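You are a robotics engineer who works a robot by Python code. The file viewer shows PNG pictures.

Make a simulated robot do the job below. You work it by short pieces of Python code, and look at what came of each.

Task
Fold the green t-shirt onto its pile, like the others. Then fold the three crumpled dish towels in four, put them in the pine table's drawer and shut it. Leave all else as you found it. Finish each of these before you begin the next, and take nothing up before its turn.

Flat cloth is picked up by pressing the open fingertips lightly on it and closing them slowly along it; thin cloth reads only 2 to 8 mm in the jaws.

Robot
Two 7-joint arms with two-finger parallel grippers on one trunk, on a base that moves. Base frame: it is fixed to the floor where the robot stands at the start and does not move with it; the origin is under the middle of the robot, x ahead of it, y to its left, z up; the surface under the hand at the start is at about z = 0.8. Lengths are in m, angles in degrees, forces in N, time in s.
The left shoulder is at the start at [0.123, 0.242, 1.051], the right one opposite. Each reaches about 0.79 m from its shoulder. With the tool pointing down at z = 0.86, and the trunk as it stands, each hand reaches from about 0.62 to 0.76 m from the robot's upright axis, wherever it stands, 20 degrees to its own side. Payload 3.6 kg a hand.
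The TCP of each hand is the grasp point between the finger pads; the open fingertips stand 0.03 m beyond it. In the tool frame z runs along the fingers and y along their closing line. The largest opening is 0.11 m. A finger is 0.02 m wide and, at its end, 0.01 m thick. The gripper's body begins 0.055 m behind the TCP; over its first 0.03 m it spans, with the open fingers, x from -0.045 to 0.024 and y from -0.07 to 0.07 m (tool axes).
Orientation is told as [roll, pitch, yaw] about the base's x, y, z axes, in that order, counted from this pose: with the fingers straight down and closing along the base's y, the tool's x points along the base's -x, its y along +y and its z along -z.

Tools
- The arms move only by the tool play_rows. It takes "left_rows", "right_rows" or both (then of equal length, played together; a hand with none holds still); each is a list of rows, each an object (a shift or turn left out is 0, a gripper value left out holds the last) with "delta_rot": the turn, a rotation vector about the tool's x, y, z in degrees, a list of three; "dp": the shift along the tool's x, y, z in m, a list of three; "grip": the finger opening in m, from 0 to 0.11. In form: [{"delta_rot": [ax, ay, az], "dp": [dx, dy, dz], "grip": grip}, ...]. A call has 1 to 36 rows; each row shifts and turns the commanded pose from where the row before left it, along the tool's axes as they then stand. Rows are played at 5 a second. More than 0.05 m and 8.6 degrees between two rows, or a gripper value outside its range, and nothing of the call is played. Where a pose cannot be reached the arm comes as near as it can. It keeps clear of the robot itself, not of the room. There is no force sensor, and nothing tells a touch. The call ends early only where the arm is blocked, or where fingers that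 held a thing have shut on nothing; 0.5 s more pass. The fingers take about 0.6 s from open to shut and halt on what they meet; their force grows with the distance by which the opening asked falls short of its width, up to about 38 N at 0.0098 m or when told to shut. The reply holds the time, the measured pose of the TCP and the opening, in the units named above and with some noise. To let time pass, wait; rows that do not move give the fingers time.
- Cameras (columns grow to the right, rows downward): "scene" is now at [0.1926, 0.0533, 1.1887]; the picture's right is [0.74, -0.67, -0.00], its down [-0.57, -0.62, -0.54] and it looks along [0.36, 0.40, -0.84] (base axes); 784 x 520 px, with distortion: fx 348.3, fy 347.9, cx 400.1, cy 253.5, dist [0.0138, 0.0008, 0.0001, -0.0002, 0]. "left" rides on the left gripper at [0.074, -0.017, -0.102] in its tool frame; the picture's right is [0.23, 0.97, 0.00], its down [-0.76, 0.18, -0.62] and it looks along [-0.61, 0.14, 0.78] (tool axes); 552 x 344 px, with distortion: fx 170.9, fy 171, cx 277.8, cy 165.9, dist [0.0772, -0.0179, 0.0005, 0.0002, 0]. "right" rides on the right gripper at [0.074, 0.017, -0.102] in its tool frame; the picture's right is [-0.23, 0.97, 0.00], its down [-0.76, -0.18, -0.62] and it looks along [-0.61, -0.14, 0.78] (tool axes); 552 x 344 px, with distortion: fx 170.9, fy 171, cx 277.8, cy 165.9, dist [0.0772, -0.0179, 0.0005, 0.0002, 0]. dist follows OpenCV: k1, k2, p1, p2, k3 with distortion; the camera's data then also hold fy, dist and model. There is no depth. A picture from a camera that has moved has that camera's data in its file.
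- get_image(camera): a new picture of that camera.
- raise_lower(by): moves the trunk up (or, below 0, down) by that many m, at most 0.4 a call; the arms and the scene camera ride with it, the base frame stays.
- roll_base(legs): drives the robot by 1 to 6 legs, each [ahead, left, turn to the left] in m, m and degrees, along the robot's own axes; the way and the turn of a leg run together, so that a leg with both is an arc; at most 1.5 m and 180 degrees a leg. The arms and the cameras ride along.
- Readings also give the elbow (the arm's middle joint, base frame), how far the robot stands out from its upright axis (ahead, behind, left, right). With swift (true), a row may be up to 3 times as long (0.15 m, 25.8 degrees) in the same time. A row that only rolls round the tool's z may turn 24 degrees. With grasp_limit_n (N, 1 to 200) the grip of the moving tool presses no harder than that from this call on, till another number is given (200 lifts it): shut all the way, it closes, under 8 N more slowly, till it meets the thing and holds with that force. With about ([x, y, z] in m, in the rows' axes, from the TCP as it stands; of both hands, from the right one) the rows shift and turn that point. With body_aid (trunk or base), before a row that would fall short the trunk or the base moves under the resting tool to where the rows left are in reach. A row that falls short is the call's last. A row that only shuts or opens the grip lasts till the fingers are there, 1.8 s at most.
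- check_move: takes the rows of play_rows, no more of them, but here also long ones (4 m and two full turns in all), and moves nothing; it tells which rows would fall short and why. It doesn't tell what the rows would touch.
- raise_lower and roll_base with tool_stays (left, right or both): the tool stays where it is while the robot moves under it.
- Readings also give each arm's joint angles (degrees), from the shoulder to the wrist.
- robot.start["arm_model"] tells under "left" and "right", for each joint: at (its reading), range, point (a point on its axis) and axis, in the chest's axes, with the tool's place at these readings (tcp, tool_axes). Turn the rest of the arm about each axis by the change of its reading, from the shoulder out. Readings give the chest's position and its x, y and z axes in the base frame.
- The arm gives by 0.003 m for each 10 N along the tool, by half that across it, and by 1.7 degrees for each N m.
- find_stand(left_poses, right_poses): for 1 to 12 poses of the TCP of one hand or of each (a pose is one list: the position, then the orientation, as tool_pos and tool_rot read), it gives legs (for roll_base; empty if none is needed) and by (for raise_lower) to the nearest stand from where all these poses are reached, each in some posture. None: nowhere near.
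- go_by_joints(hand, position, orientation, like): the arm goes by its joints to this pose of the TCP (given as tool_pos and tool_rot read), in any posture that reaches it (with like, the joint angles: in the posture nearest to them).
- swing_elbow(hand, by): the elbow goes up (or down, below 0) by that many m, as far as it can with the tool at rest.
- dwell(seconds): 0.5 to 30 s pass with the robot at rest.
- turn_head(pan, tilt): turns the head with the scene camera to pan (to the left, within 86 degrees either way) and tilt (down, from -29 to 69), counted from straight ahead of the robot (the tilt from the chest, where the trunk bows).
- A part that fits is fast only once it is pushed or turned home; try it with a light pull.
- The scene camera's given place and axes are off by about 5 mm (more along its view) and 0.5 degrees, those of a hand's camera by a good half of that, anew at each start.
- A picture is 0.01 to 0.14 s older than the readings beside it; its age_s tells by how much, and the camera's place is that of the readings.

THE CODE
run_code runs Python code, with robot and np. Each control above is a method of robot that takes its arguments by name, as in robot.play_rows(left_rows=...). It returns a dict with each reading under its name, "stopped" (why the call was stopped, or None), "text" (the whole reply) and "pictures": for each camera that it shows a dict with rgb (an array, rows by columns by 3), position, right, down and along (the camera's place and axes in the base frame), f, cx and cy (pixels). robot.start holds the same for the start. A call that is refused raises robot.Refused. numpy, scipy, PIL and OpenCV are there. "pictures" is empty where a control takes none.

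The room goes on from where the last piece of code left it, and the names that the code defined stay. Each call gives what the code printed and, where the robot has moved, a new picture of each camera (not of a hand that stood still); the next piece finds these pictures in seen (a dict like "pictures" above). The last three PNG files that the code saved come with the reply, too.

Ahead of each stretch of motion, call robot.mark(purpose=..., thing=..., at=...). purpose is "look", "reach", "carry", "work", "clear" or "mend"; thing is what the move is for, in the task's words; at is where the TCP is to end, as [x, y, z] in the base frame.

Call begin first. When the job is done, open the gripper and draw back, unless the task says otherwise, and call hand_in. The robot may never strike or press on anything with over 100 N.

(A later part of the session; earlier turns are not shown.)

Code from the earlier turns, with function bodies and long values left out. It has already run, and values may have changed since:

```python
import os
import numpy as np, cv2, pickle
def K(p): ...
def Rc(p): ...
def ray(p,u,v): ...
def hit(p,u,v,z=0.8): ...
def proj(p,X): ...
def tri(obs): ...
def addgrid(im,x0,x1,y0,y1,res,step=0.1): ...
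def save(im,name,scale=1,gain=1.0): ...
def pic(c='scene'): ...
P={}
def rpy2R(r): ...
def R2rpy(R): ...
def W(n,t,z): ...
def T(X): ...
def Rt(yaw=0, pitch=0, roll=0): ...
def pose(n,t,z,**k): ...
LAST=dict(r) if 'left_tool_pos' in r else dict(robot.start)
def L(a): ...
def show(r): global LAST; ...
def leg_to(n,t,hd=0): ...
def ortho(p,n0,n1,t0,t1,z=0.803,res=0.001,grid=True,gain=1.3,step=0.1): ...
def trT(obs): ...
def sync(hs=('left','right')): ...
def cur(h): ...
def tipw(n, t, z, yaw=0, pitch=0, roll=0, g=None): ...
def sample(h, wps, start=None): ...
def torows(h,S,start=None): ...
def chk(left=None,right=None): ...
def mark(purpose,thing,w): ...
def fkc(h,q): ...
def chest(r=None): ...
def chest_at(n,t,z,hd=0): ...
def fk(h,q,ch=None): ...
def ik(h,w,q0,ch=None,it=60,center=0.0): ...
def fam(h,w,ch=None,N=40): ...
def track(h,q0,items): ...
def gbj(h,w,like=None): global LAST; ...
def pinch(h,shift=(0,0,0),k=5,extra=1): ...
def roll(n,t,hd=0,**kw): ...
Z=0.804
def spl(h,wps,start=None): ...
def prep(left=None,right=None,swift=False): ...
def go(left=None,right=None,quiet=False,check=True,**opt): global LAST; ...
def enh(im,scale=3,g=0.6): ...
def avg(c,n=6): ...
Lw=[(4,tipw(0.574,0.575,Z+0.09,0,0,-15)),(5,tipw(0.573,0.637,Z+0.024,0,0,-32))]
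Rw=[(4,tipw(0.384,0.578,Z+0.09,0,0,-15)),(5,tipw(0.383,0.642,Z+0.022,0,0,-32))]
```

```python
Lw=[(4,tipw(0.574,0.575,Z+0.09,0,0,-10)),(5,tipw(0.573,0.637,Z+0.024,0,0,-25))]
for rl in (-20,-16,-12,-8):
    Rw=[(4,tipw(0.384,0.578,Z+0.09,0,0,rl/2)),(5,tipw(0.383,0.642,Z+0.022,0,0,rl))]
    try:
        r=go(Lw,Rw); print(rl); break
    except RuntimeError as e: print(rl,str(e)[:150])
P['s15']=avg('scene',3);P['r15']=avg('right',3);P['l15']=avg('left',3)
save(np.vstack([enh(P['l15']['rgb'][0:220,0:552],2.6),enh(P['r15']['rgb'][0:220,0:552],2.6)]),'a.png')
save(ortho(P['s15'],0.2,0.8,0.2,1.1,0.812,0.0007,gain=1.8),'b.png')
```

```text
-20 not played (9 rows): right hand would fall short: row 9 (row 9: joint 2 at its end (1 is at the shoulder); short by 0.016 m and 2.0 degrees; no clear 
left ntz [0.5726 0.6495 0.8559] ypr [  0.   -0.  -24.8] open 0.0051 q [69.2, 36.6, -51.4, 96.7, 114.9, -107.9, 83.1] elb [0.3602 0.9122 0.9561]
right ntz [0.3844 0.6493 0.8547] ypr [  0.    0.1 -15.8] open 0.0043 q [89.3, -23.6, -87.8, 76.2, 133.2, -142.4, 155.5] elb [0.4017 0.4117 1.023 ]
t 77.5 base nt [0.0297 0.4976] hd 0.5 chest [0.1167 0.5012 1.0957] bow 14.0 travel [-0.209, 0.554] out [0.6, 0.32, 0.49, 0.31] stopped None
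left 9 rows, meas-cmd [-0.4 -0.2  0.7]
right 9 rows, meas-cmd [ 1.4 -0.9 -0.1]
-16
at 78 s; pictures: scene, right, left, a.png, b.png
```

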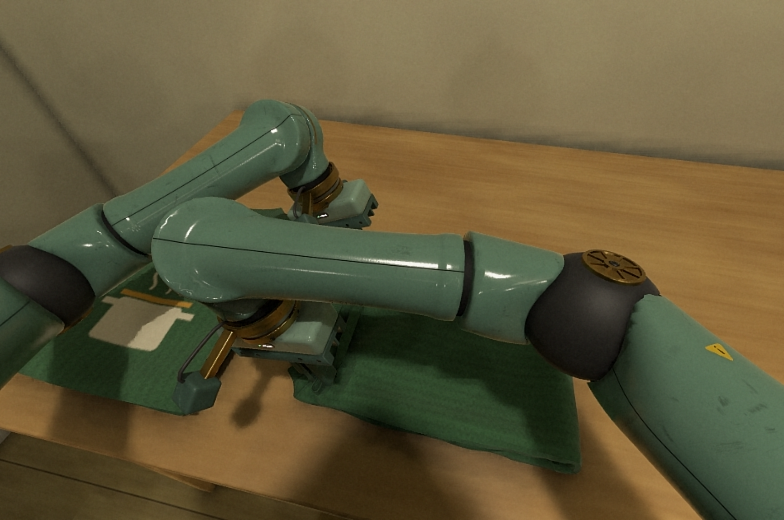

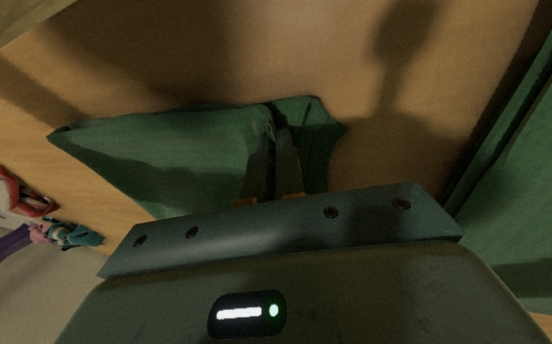

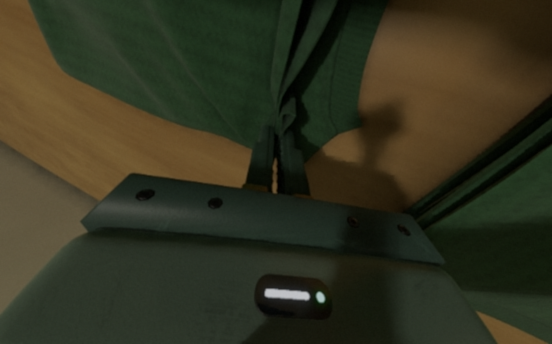

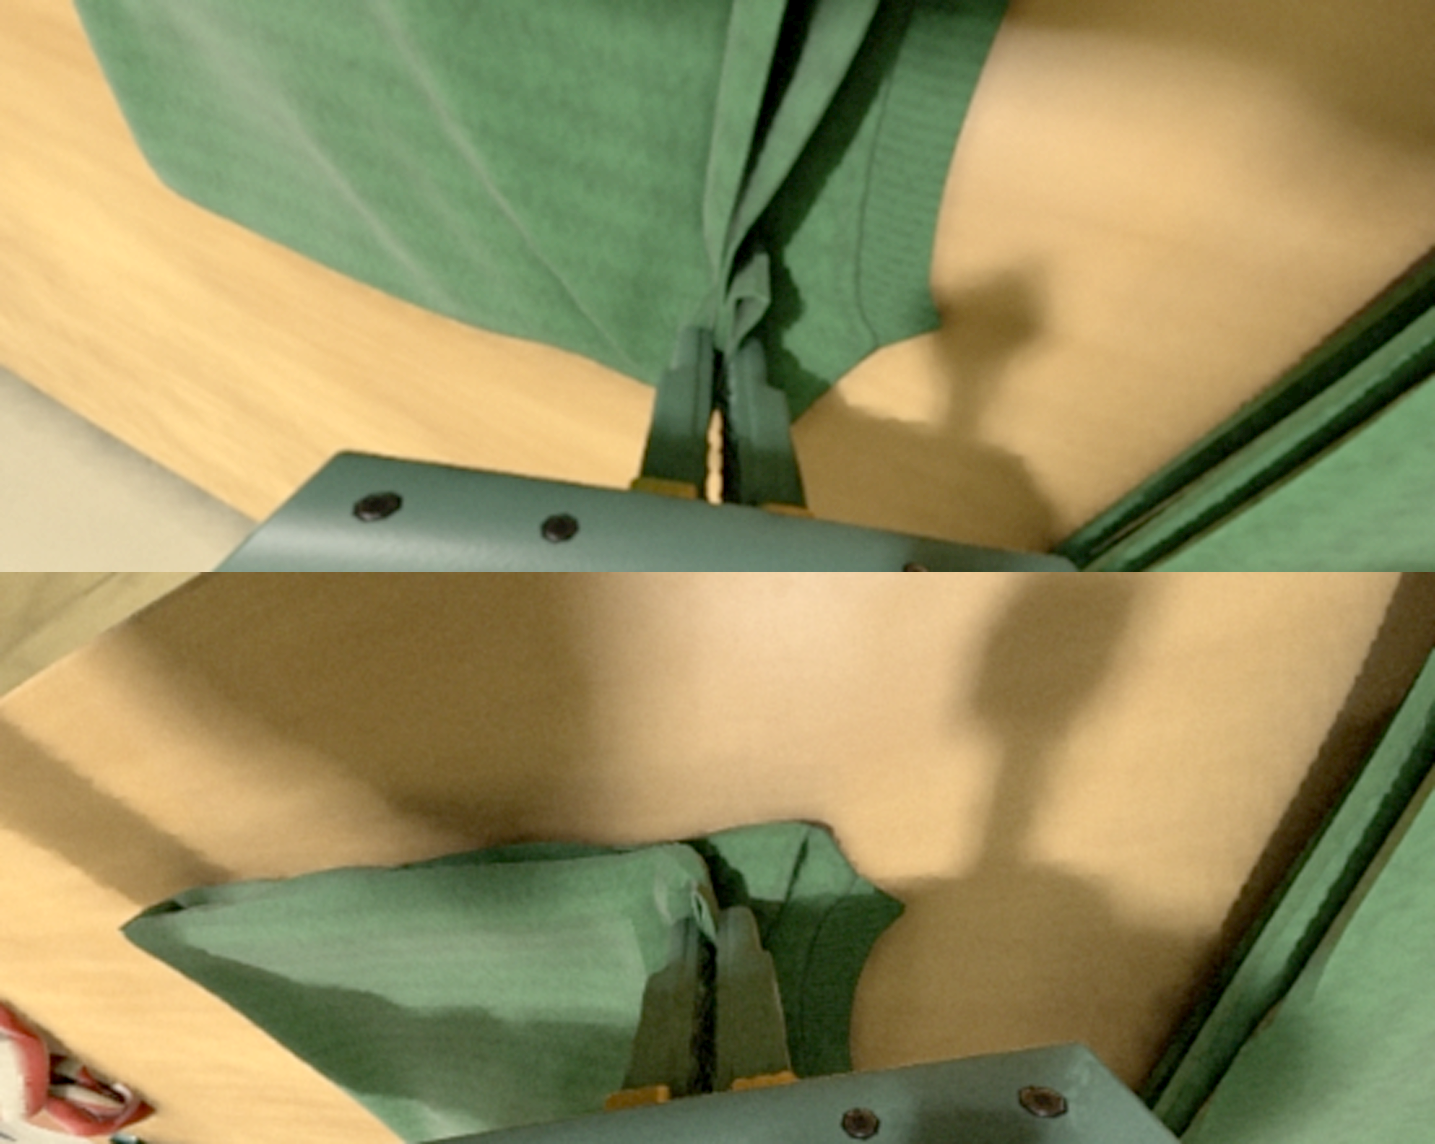

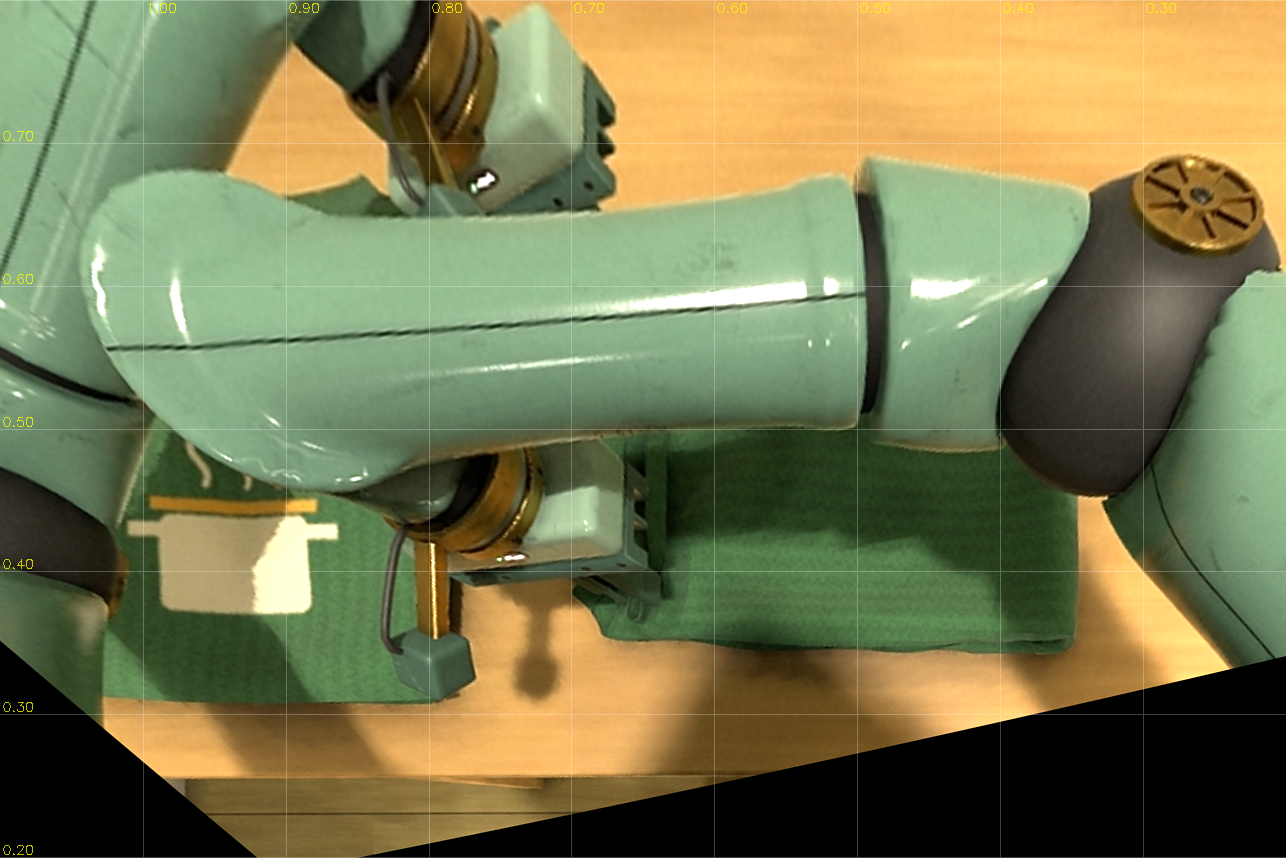

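```python
Lw=[(2,tipw(0.573,0.645,Z+0.02,0,0,-22)),(3,tipw(0.573,0.645,Z+0.024,0,0,-16,0.05)),(2,tipw(0.573,0.645,Z+0.04,0,0,-10,0.05))]
Rw=[(2,tipw(0.383,0.651,Z+0.019,0,0,-13)),(3,tipw(0.381,0.652,Z+0.023,0,0,-11,0.05)),(2,tipw(0.378,0.652,Z+0.04,0,0,-9,0.05))]
mark('reach','green t-shirt, all layers at the shoulders',tipw(0.573,0.645,Z))
r=go(Lw,Rw)
P['s16']=avg('scene',3);P['r16']=avg('right',3);P['l16']=avg('left',3)
save(np.vstack([enh(P['l16']['rgb'][0:220,0:552],2.6),enh(P['r16']['rgb'][0:220,0:552],2.6)]),'a.png')
save(np.hstack([ortho(P['l16'],0.3,0.65,0.45,0.8,0.81,0.0005,gain=2.5,step=0.05),ortho(P['r16'],0.3,0.65,0.45,0.8,0.81,0.0005,gain=2,step=0.05)]),'b.png')
```

```text
left ntz [0.5733 0.6496 0.8736] ypr [  0.1   0.2 -10.1] open 0.05 q [80.5, 33.9, -62.4, 96.8, 118.0, -119.6, 97.1] elb [0.3891 0.8974 0.994 ]
right ntz [0.3775 0.6563 0.8737] ypr [ 0.1 -0.1 -8.8] open 0.0502 q [94.6, -20.7, -88.0, 82.7, 128.9, -128.8, 149.6] elb [0.4145 0.3983 1.046 ]
t 79.4 base nt [0.0297 0.4976] hd 0.5 chest [0.1173 0.5013 1.0951] bow 14.0 travel [-0.209, 0.554] out [0.6, 0.32, 0.47, 0.31] stopped None
left 7 rows, meas-cmd [ 0.3 -0.6  0.1]
right 7 rows, meas-cmd [-0.5 -0.3  0.1]
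at 80 s; pictures: scene, right, left, a.png, b.png
```

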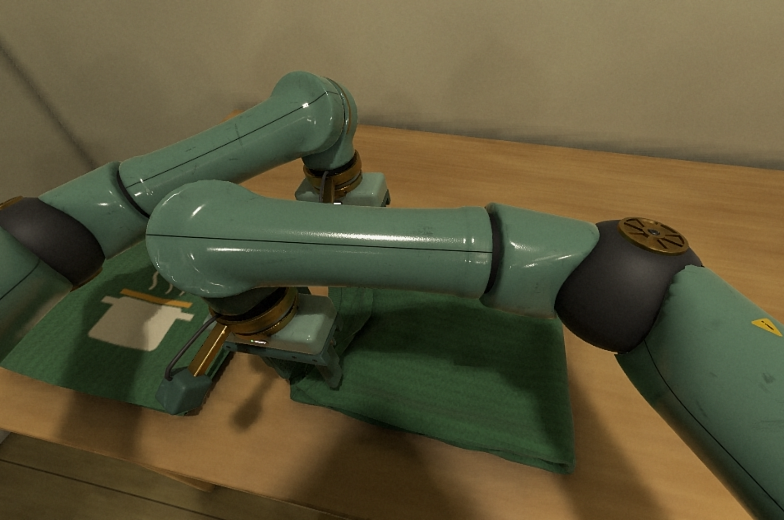

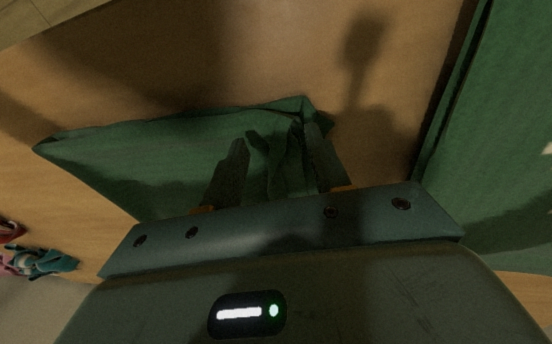

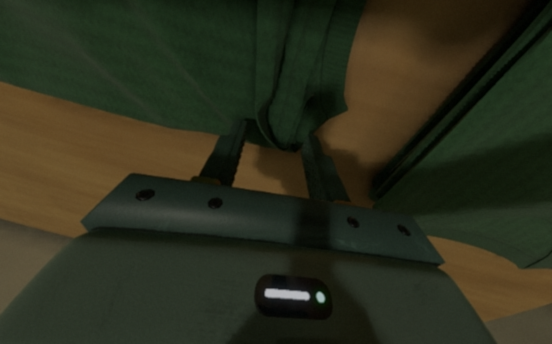

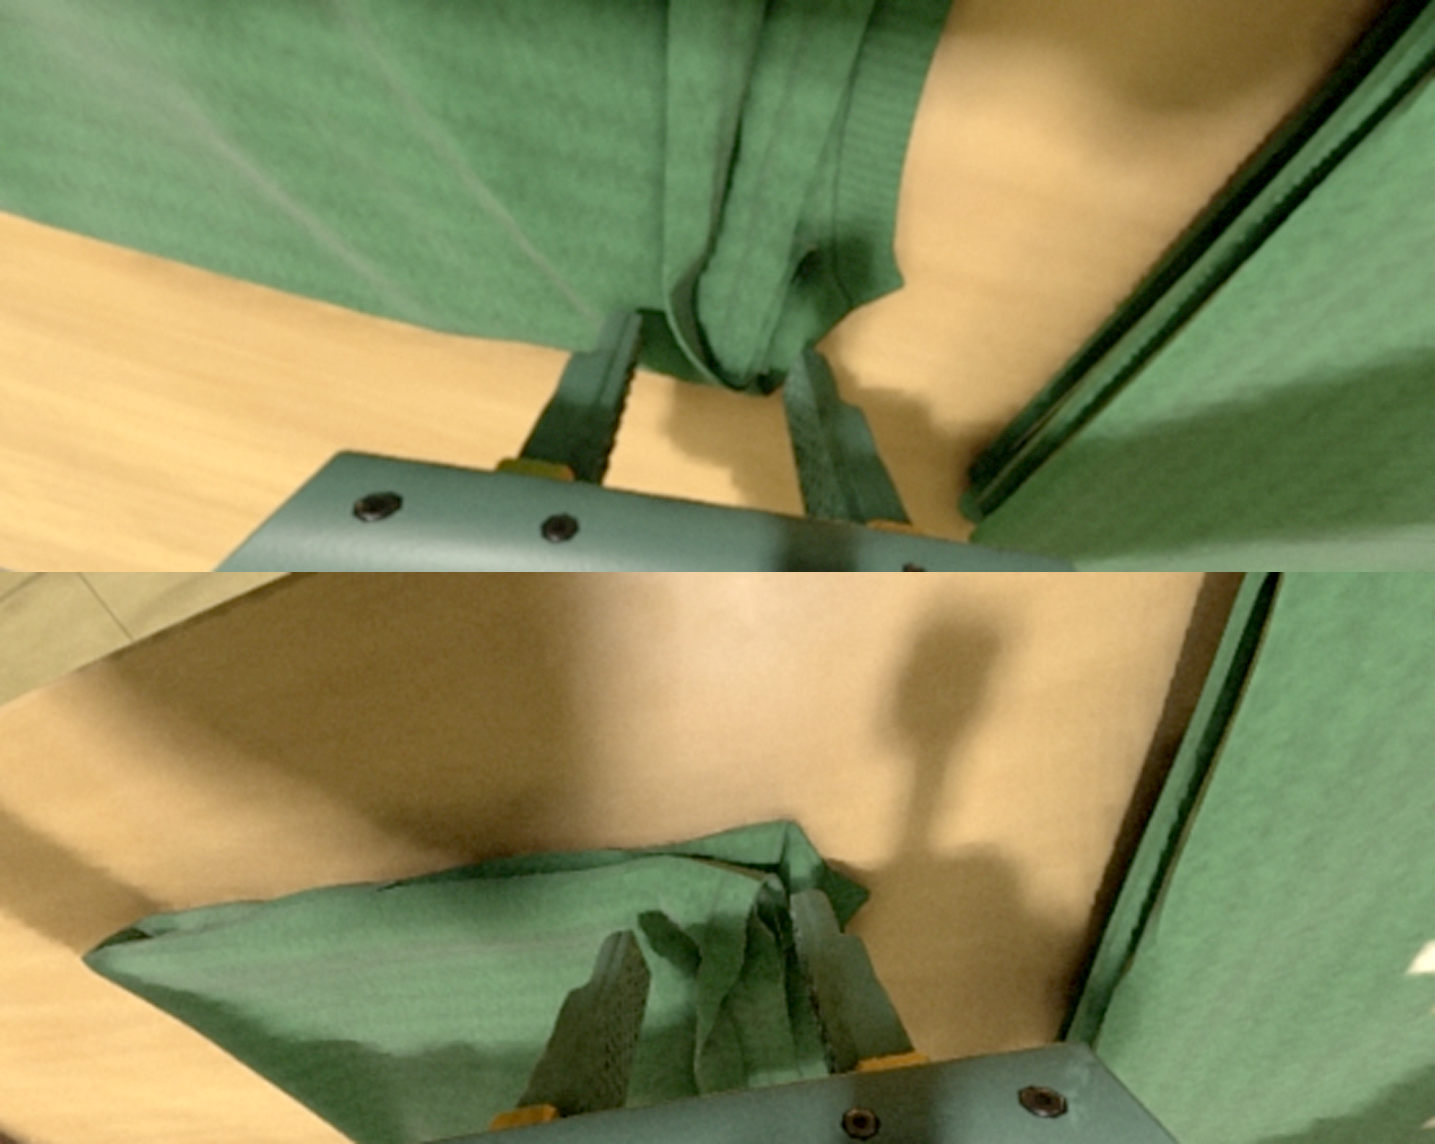

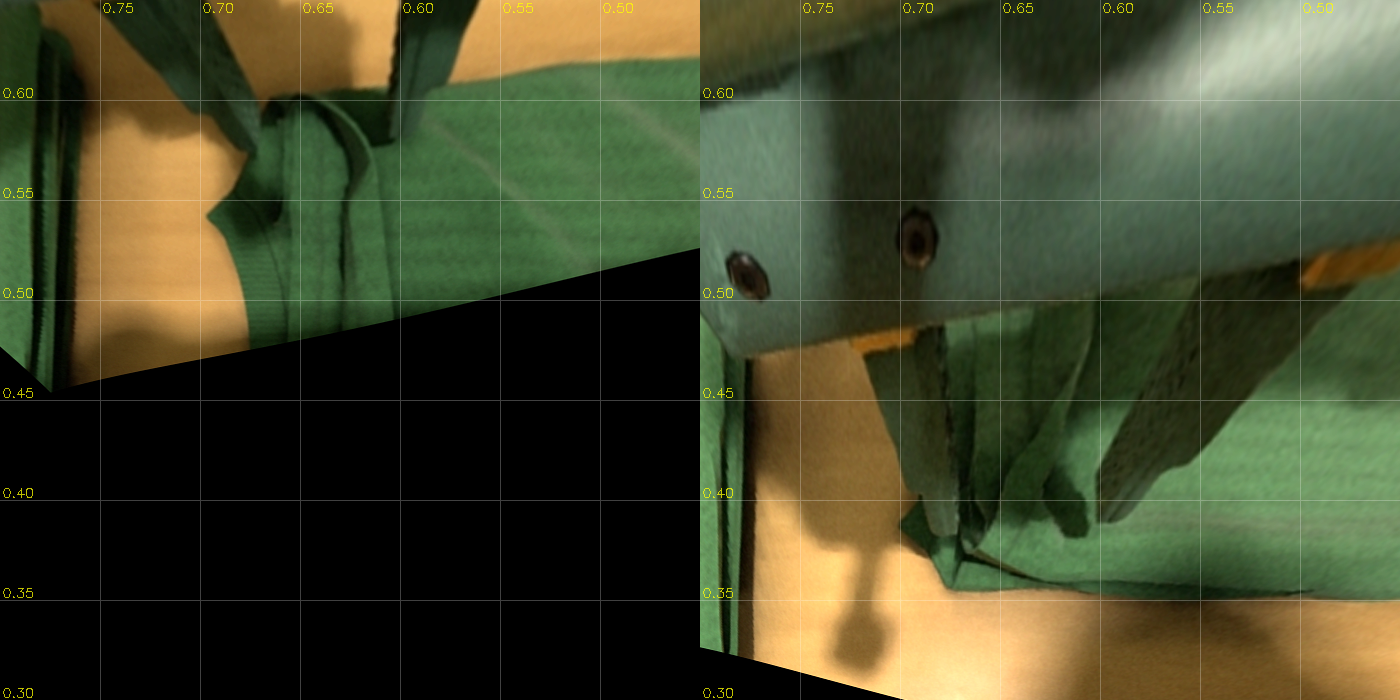

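```python
save(np.vstack([enh(P['r1']['rgb'][0:60,150:330],8),enh(P['r2']['rgb'][0:60,150:330],8)]),'a.png')
for z in (0.1,0.2,0.3):
    print(z,[np.round(hit(P['r1'],u,v,z),3) for u,v in [(193,2),(203,5),(220,10),(240,8),(265,1)]])
    print('  ',[np.round(T(hit(P['r2'],u,v,z))-[-0.0355,0.291,0],3) for u,v in [(208,3),(215,6),(232,12),(255,9),(280,1)]])
for zt,hd,tb in [(1.22,10,0.70)]:
    c=chest_at(0.03,tb,zt,hd)
    track('left',LAST['left_joint angles'],[(c,tipw(0.56,0.80,1.21,10)),(c,tipw(0.48,0.96,1.21,45)),(c,tipw(0.30,1.0,1.19,60)),(c,tipw(0.40,1.0,1.08,70)),(c,tipw(0.52,1.0,0.97,85)),(c,tipw(0.62,1.0,0.875,90))])
    track('right',LAST['right_joint angles'],[(c,tipw(0.37,0.77,1.21,10)),(c,tipw(0.345,0.825,1.21,45)),(c,tipw(0.30,0.81,1.19,90)),(c,tipw(0.40,0.81,1.08,90)),(c,tipw(0.52,0.81,0.97,90)),(c,tipw(0.62,0.81,0.875,90))])
```

```text
0.1 [array([ 0.128, -0.262,  0.1  ]), array([ 0.145, -0.226,  0.1  ]), array([ 0.173, -0.164,  0.1  ]), array([ 0.184, -0.079,  0.1  ]), array([0.187, 0.03 , 0.1  ])]
   [array([ 0.122, -0.257,  0.1  ]), array([ 0.139, -0.228,  0.1  ]), array([ 0.176, -0.154,  0.1  ]), array([ 0.19 , -0.035,  0.1  ]), array([0.19 , 0.094, 0.1  ])]
0.2 [array([ 0.142, -0.229,  0.2  ]), array([ 0.157, -0.197,  0.2  ]), array([ 0.182, -0.14 ,  0.2  ]), array([ 0.193, -0.064,  0.2  ]), array([0.195, 0.034, 0.2  ])]
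   [array([ 0.135, -0.23 ,  0.2  ]), array([ 0.15 , -0.204,  0.2  ]), array([ 0.184, -0.135,  0.2  ]), array([ 0.197, -0.027,  0.2  ]), array([0.197, 0.092, 0.2  ])]
0.3 [array([ 0.157, -0.196,  0.3  ]), array([ 0.169, -0.167,  0.3  ]), array([ 0.192, -0.117,  0.3  ]), array([ 0.201, -0.049,  0.3  ]), array([0.203, 0.038, 0.3  ])]
   [array([ 0.147, -0.203,  0.3  ]), array([ 0.161, -0.179,  0.3  ]), array([ 0.192, -0.116,  0.3  ]), array([ 0.204, -0.018,  0.3  ]), array([0.204, 0.09 , 0.3  ])]
left [ 0.56  0.8   1.24 10.    0.    0.  ] q [ 121.   -0.  -88.   50.  157. -135.  104.] e 0.0 elb [0.34 0.97 1.34]
left [ 0.48  0.96  1.24 45.    0.    0.  ] q [ 134.   33. -104.   87.  161. -121.  129.] e 0.0 elb [0.25 1.13 1.38]
left [ 0.3   1.    1.22 60.    0.    0.  ] q [ 155.   59. -114.  128.  163. -117.  154.] e 0.0269 elb [0.12 1.22 1.37]
left [ 0.4   1.    1.11 70.    0.    0.  ] q [ 125.   53. -108.  118.  140. -105.  155.] e 0.0 elb [0.2  1.21 1.31]
left [ 0.52  1.    1.   85.    0.    0.  ] q [ 101.   38. -100.   89.  123.  -99.  155.] e 0.0002 elb [0.28 1.16 1.23]
left [ 0.62  1.    0.9  90.    0.    0.  ] q [  78.   14.  -70.   42.   99. -104.  138.] e 0.0001 elb [0.34 1.05 1.13]
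right [ 0.37  0.77  1.24 10.    0.    0.  ] q [ 135.   12.  -91.  100.  163. -111.  124.] e 0.0028 elb [0.39 0.48 1.41]
right [ 0.34  0.82  1.24 45.    0.    0.  ] q [ 131.    1.  -85.   92.  162. -115.   97.] e 0.0 elb [0.39 0.54 1.39]
right [ 0.3   0.81  1.22 90.    0.    0.  ] q [ 129.    2.  -81.  103.  160. -112.   60.] e 0.0 elb [0.39 0.54 1.39]
right [ 0.4   0.81  1.11 90.    0.    0.  ] q [ 112.    6.  -90.   99.  139. -108.   48.] e 0.0002 elb [0.44 0.52 1.3 ]
right [ 0.52  0.81  1.   90.    0.    0.  ] q [  91.    5.  -86.   76.  119. -112.   27.] e 0.0001 elb [0.44 0.53 1.18]
right [ 0.62  0.81  0.9  90.    0.    0.  ] q [  77.  -16.  -54.   22.   78. -104.  -14.] e 0.0001 elb [0.4  0.63 1.13]
at 80 s; pictures: a.png
```

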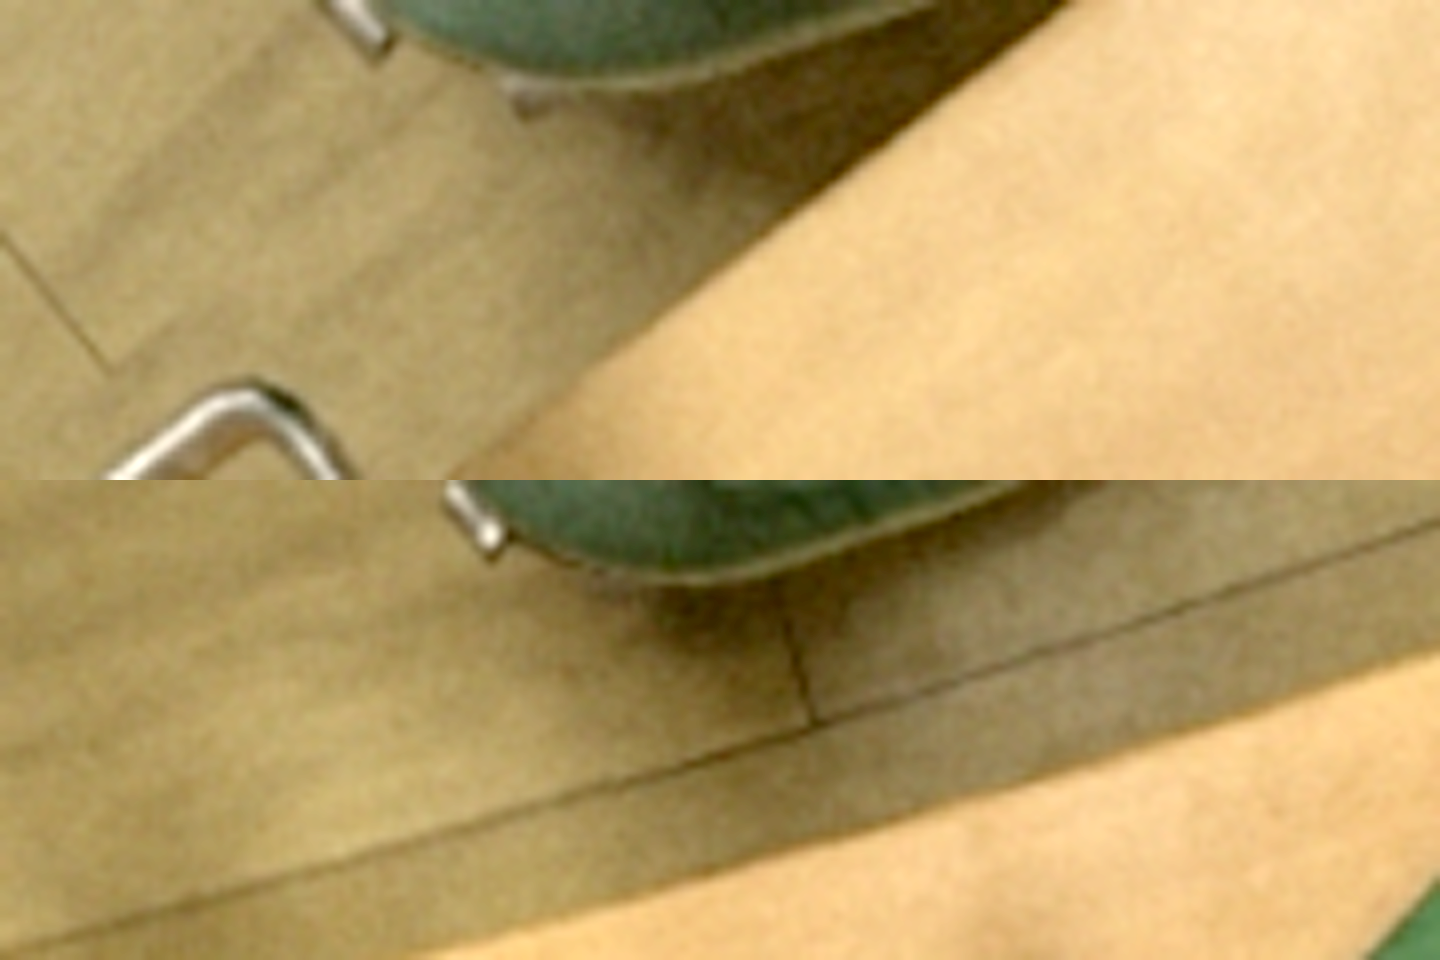

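```python
def handcam(h,w):
    p0=robot.start['pictures'][h]; s=robot.start
    Rh=rpy2R(s[h+'_tool_rot']); o=Rh.T@(p0['position']-np.array(s[h+'_tool_pos'])); M=Rh.T@Rc(p0)
    R=Rt(*w[3:6]); q=dict(p0); q['position']=W(*w[:3])+R@o; Mx=R@M; q['right'],q['down'],q['along']=Mx.T; return q
q=handcam('left',[0.134,0.4836,0.8726,32,12.1,0])
print(T(hit(q,384,103,0)))
for z in (0,0.4,0.7,0.8,0.9,1.0): print(z,proj(q,W(0.05,1.21,z)))
print(sorted(os.listdir('pics'))[:12])
```

```text
[0.0558 1.2098 0.    ]
0 [[385.1194 102.3542]]
0.4 [[417.7523 152.5023]]
0.7 [[464.7154 221.6474]]
0.8 [[489.0602 257.5855]]
0.9 [[519.1684 303.9748]]
1.0 [[550.3944 360.1263]]
['000_left.json', '000_left.png', '000_right.json', '000_right.png', '000_scene.json', '000_scene.png', '001_left.json', '001_left.png', '001_right.json', '001_right.png', '001_scene.json', '001_scene.png']
at 80 s; pictures: none, as the robot has not moved
```

```python
Lw=[(4,tipw(0.576,0.650,0.806,0,0,-11,0.05))]
Rw=[(4,tipw(0.383,0.658,0.8055,0,0,-9,0.05))]
r=go(Lw,Rw)
P['r17']=avg('right',3);P['l17']=avg('left',3)
save(np.vstack([enh(P['l17']['rgb'][40:220,130:430],4),enh(P['r17']['rgb'][40:220,130:430],4)]),'a.png')
```

```text
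left ntz [0.5757 0.6545 0.8381] ypr [ -0.    0.2 -10.8] open 0.05 q [73.9, 33.2, -59.4, 94.7, 111.5, -117.1, 91.8] elb [0.3779 0.8939 0.9681]
right ntz [0.3819 0.6621 0.8376] ypr [ 0.1 -0.1 -8.8] open 0.0502 q [87.8, -21.6, -89.1, 78.6, 121.4, -128.2, 145.9] elb [0.4044 0.4032 1.015 ]
t 80.8 base nt [0.0297 0.4976] hd 0.5 chest [0.1154 0.5009 1.0967] bow 13.9 travel [-0.209, 0.554] out [0.6, 0.32, 0.47, 0.31] stopped None
left 4 rows, meas-cmd [-0.3 -1.3  2.7]
right 4 rows, meas-cmd [-1.1 -0.6  2.5]
at 81 s; pictures: scene, right, left, a.png
```

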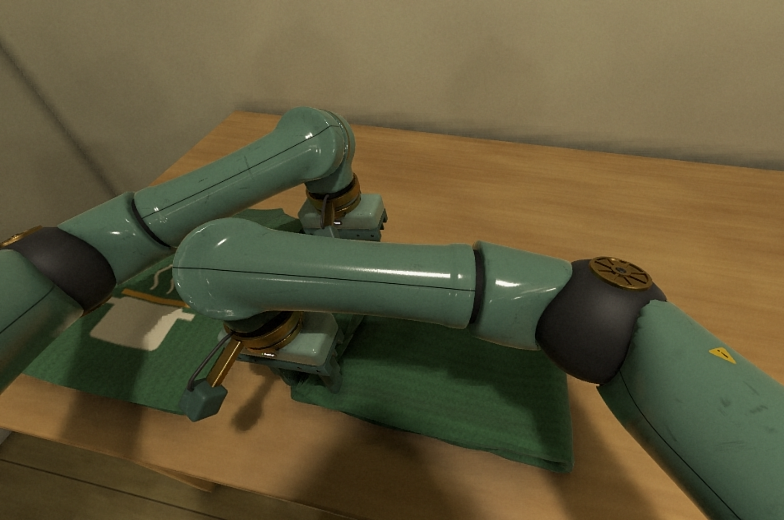

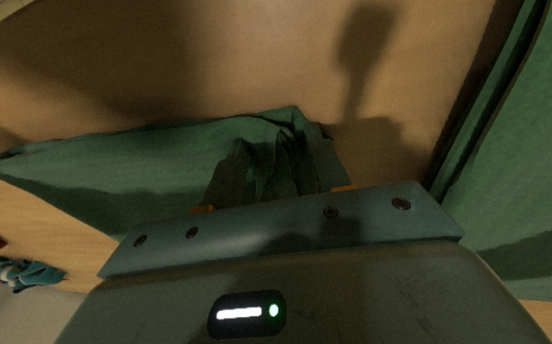

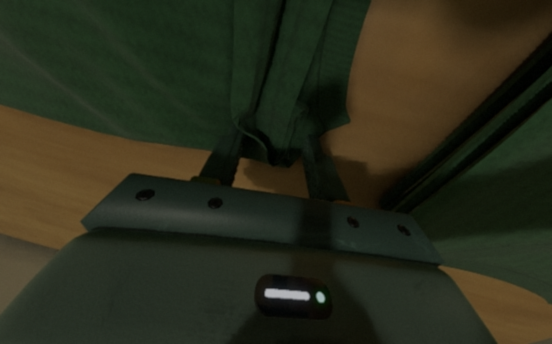

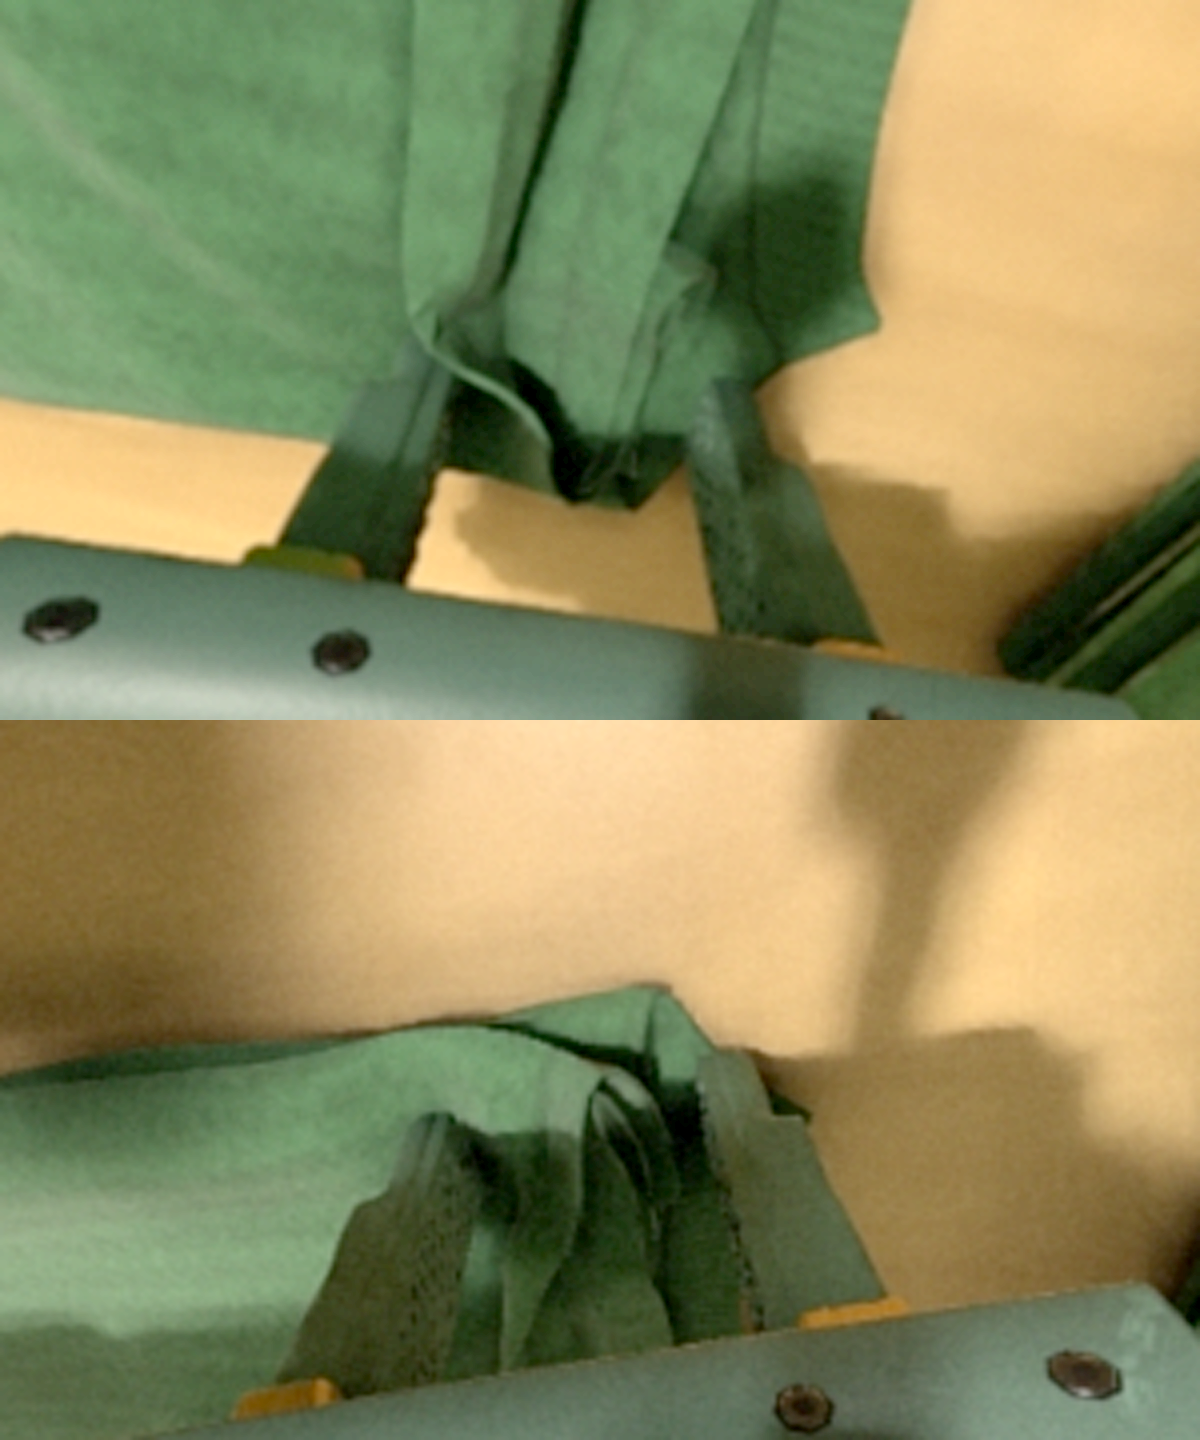

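```python
Lw=[(3,tipw(0.576,0.638,0.806,0,0,-18,0.024)),(3,tipw(0.576,0.632,0.807,0,0,-18,0.0)),(1,[None]*7)]
Rw=[(3,tipw(0.383,0.645,0.8055,0,0,-14,0.024)),(3,tipw(0.383,0.638,0.8065,0,0,-14,0.0)),(1,[None]*7)]
mark('carry','green t-shirt',tipw(0.62,0.905,0.875))
r=go(Lw,Rw)
Lw=[(3,tipw(0.576,0.628,Z+0.04,0,0,-10)),(3,tipw(0.577,0.61,Z+0.11,0,0,0))]
Rw=[(3,tipw(0.383,0.632,Z+0.04,0,0,-8)),(3,tipw(0.382,0.613,Z+0.11,0,0,0))]
r=go(Lw,Rw)
P['r17']=avg('right',3);P['l17']=avg('left',3)
save(np.vstack([enh(P['l17']['rgb'][0:220,100:460],3.3),enh(P['r17']['rgb'][0:220,100:460],3.3)]),'a.png')
```

```text
left ntz [0.5756 0.6399 0.8399] ypr [  0.1   0.2 -18.4] open 0.0075 q [70.7, 33.3, -55.3, 94.9, 111.0, -111.3, 87.2] elb [0.3711 0.8949 0.9561]
right ntz [0.3823 0.6457 0.8388] ypr [  0.2   0.1 -13.9] open 0.007 q [91.3, -21.7, -92.4, 78.6, 127.8, -130.3, 148.2] elb [0.4073 0.4031 1.03  ]
t 82.7 base nt [0.0297 0.4976] hd 0.5 chest [0.1151 0.5011 1.0966] bow 13.9 travel [-0.209, 0.554] out [0.6, 0.32, 0.47, 0.31] stopped None
left 7 rows, meas-cmd [-0.4 -1.4  4.4]
right 7 rows, meas-cmd [-0.7  0.4  3.2]
left ntz [0.5771 0.6093 0.9445] ypr [0.2 0.2 0. ] open 0.007 q [98.4, 24.7, -74.0, 90.9, 131.9, -130.4, 111.9] elb [0.4283 0.8498 1.0689]
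right ntz [0.3817 0.6125 0.9443] ypr [ 0.   0.1 -0. ] open 0.0061 q [102.6, -8.0, -80.9, 99.9, 133.1, -123.4, 151.1] elb [0.4418 0.3333 1.088 ]
t 84.5 base nt [0.0297 0.4976] hd 0.5 chest [0.1174 0.5014 1.095 ] bow 14.0 travel [-0.209, 0.554] out [0.6, 0.32, 0.42, 0.3] stopped None
left 6 rows, meas-cmd [ 0.1 -0.7  0.5]
right 6 rows, meas-cmd [-0.3 -0.5  0.3]
at 85 s; pictures: scene, right, left, a.png
```

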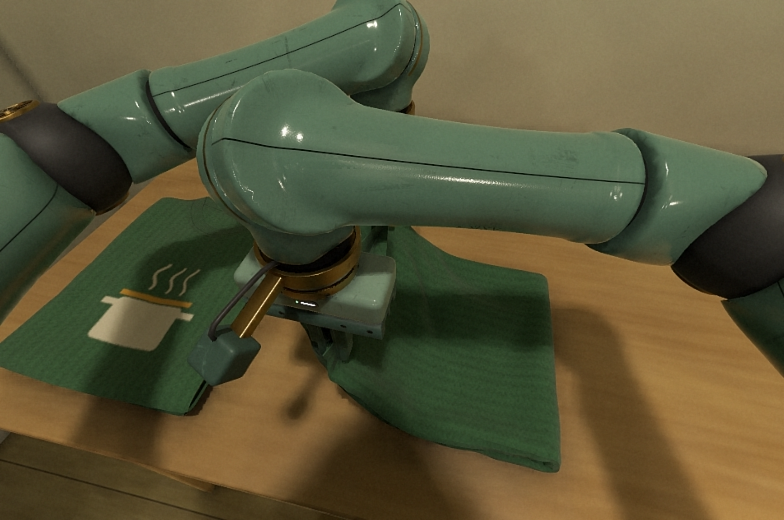

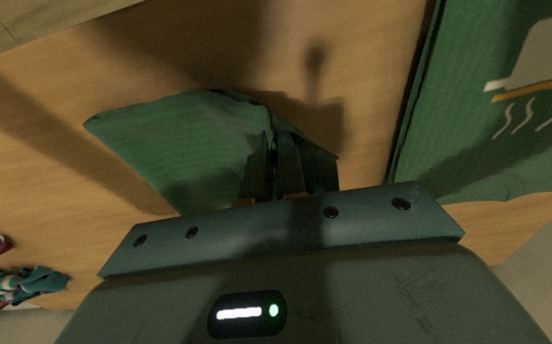

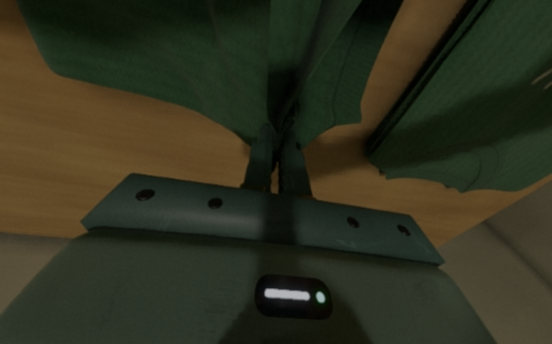

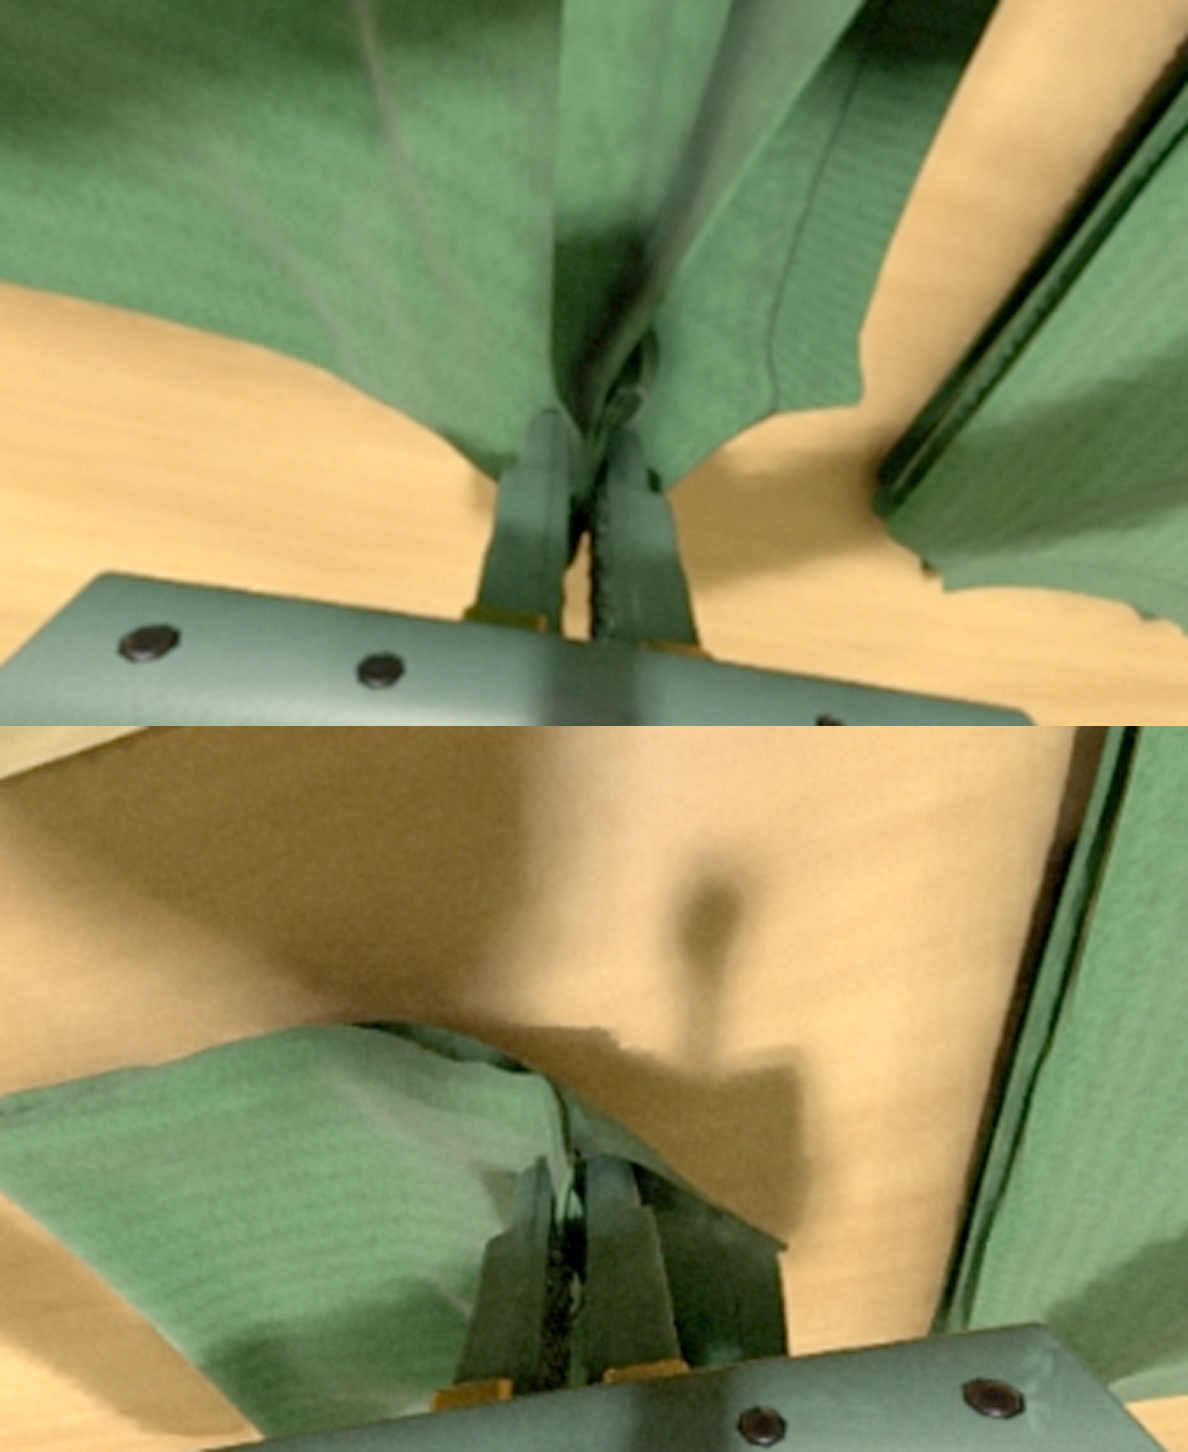

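```python
print(proj(P['l17'],W(0.541,0.697,0.806)),proj(P['r17'],W(0.387,0.70,0.806)))
for z in (0.81,0.85,0.88,0.9,0.91): print(z,T(hit(P['l17'],361,122,z)),T(hit(P['r17'],338,157,z)))
P['s17']=avg('scene',3); save(enh(P['s17']['rgb'][200:500,180:600],3.5),'a.png')
```

```text
[[350.5183  86.3556]] [[344.9789  86.5159]]
0.81 [0.5803 0.7335 0.81  ] [0.4959 0.6897 0.81  ]
0.85 [0.5672 0.7096 0.85  ] [0.4641 0.6795 0.85  ]
0.88 [0.5574 0.6916 0.88  ] [0.4403 0.6719 0.88  ]
0.9 [0.5508 0.6796 0.9   ] [0.4245 0.6668 0.9   ]
0.91 [0.5475 0.6736 0.91  ] [0.4165 0.6643 0.91  ]
at 85 s; pictures: a.png
```

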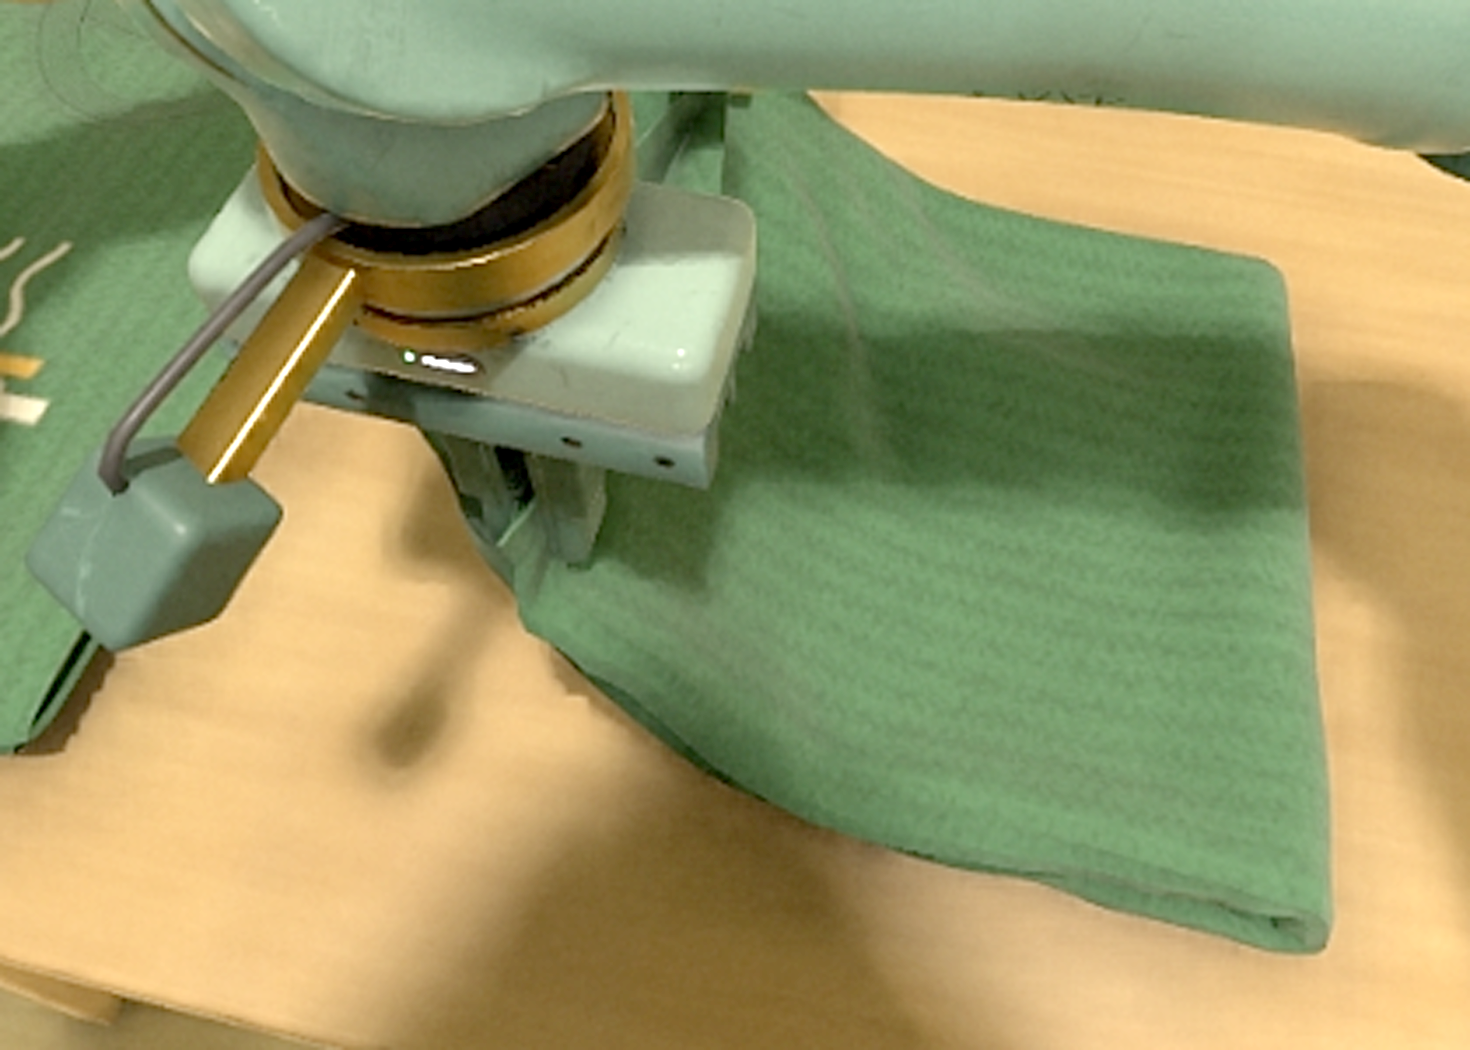

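```python
r=robot.raise_lower(by=0.155);show(r);sync()
def pair(c,ang,z,d=0.193,yl=None,yr=None,pl=0,rl=0):
    # centre c, ang: 0 = left hand far, 90 = left hand on the left
    a=np.radians(ang); e=np.array([np.cos(a),np.sin(a)])*d/2
    return tipw(c[0]+e[0],c[1]+e[1],z,ang if yl is None else yl,pl,rl),tipw(c[0]-e[0],c[1]-e[1],z,ang if yr is None else yr,pl,rl)
a1=pair((0.48,0.60),3,1.15);a2=pair((0.44,0.60),35,1.21,yl=28);a3=pair((0.375,0.60),82,1.215,yl=55)
Lw=[(3,a1[0]),(5,a2[0]),(8,a3[0])];Rw=[(3,a1[1]),(5,a2[1]),(8,a3[1])]
r=go(Lw,Rw)
```

```text
left ntz [0.577  0.6092 1.0981] ypr [0.1 0.2 0.1] open 0.007 q [102.6, 20.3, -94.1, 75.1, 131.9, -109.6, 89.6] elb [0.3826 0.8254 1.2851]
right ntz [0.3828 0.6133 1.0984] ypr [ 0.  -0.1  0. ] open 0.0061 q [116.9, -7.8, -103.0, 90.8, 138.0, -89.1, 119.7] elb [0.3719 0.3309 1.3541]
t 87.3 base nt [0.0298 0.4976] hd 0.5 chest [0.0656 0.5013 1.2505] bow 5.6 travel [-0.364, 0.399] out [0.6, 0.32, 0.39, 0.3] stopped None
left ntz [0.3877 0.6962 1.2467] ypr [55.  -0.   0.2] open 0.0068 q [145.4, 45.3, -111.9, 117.5, 161.6, -108.5, 154.6] elb [0.2437 0.9461 1.424 ]
right ntz [0.36   0.5041 1.246 ] ypr [81.8 -0.1  0.1] open 0.0061 q [116.4, 12.0, -75.8, 104.8, 160.3, -127.2, 61.6] elb [0.3735 0.2239 1.3661]
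t 91.9 base nt [0.0297 0.4976] hd 0.5 chest [0.0649 0.5008 1.2502] bow 5.6 travel [-0.364, 0.399] out [0.42, 0.32, 0.52, 0.34] stopped None
left 16 rows, meas-cmd [-0.7  0.6  1.7]
right 16 rows, meas-cmd [-1.6 -0.4  1. ]
at 92 s; pictures: scene, right, left
```

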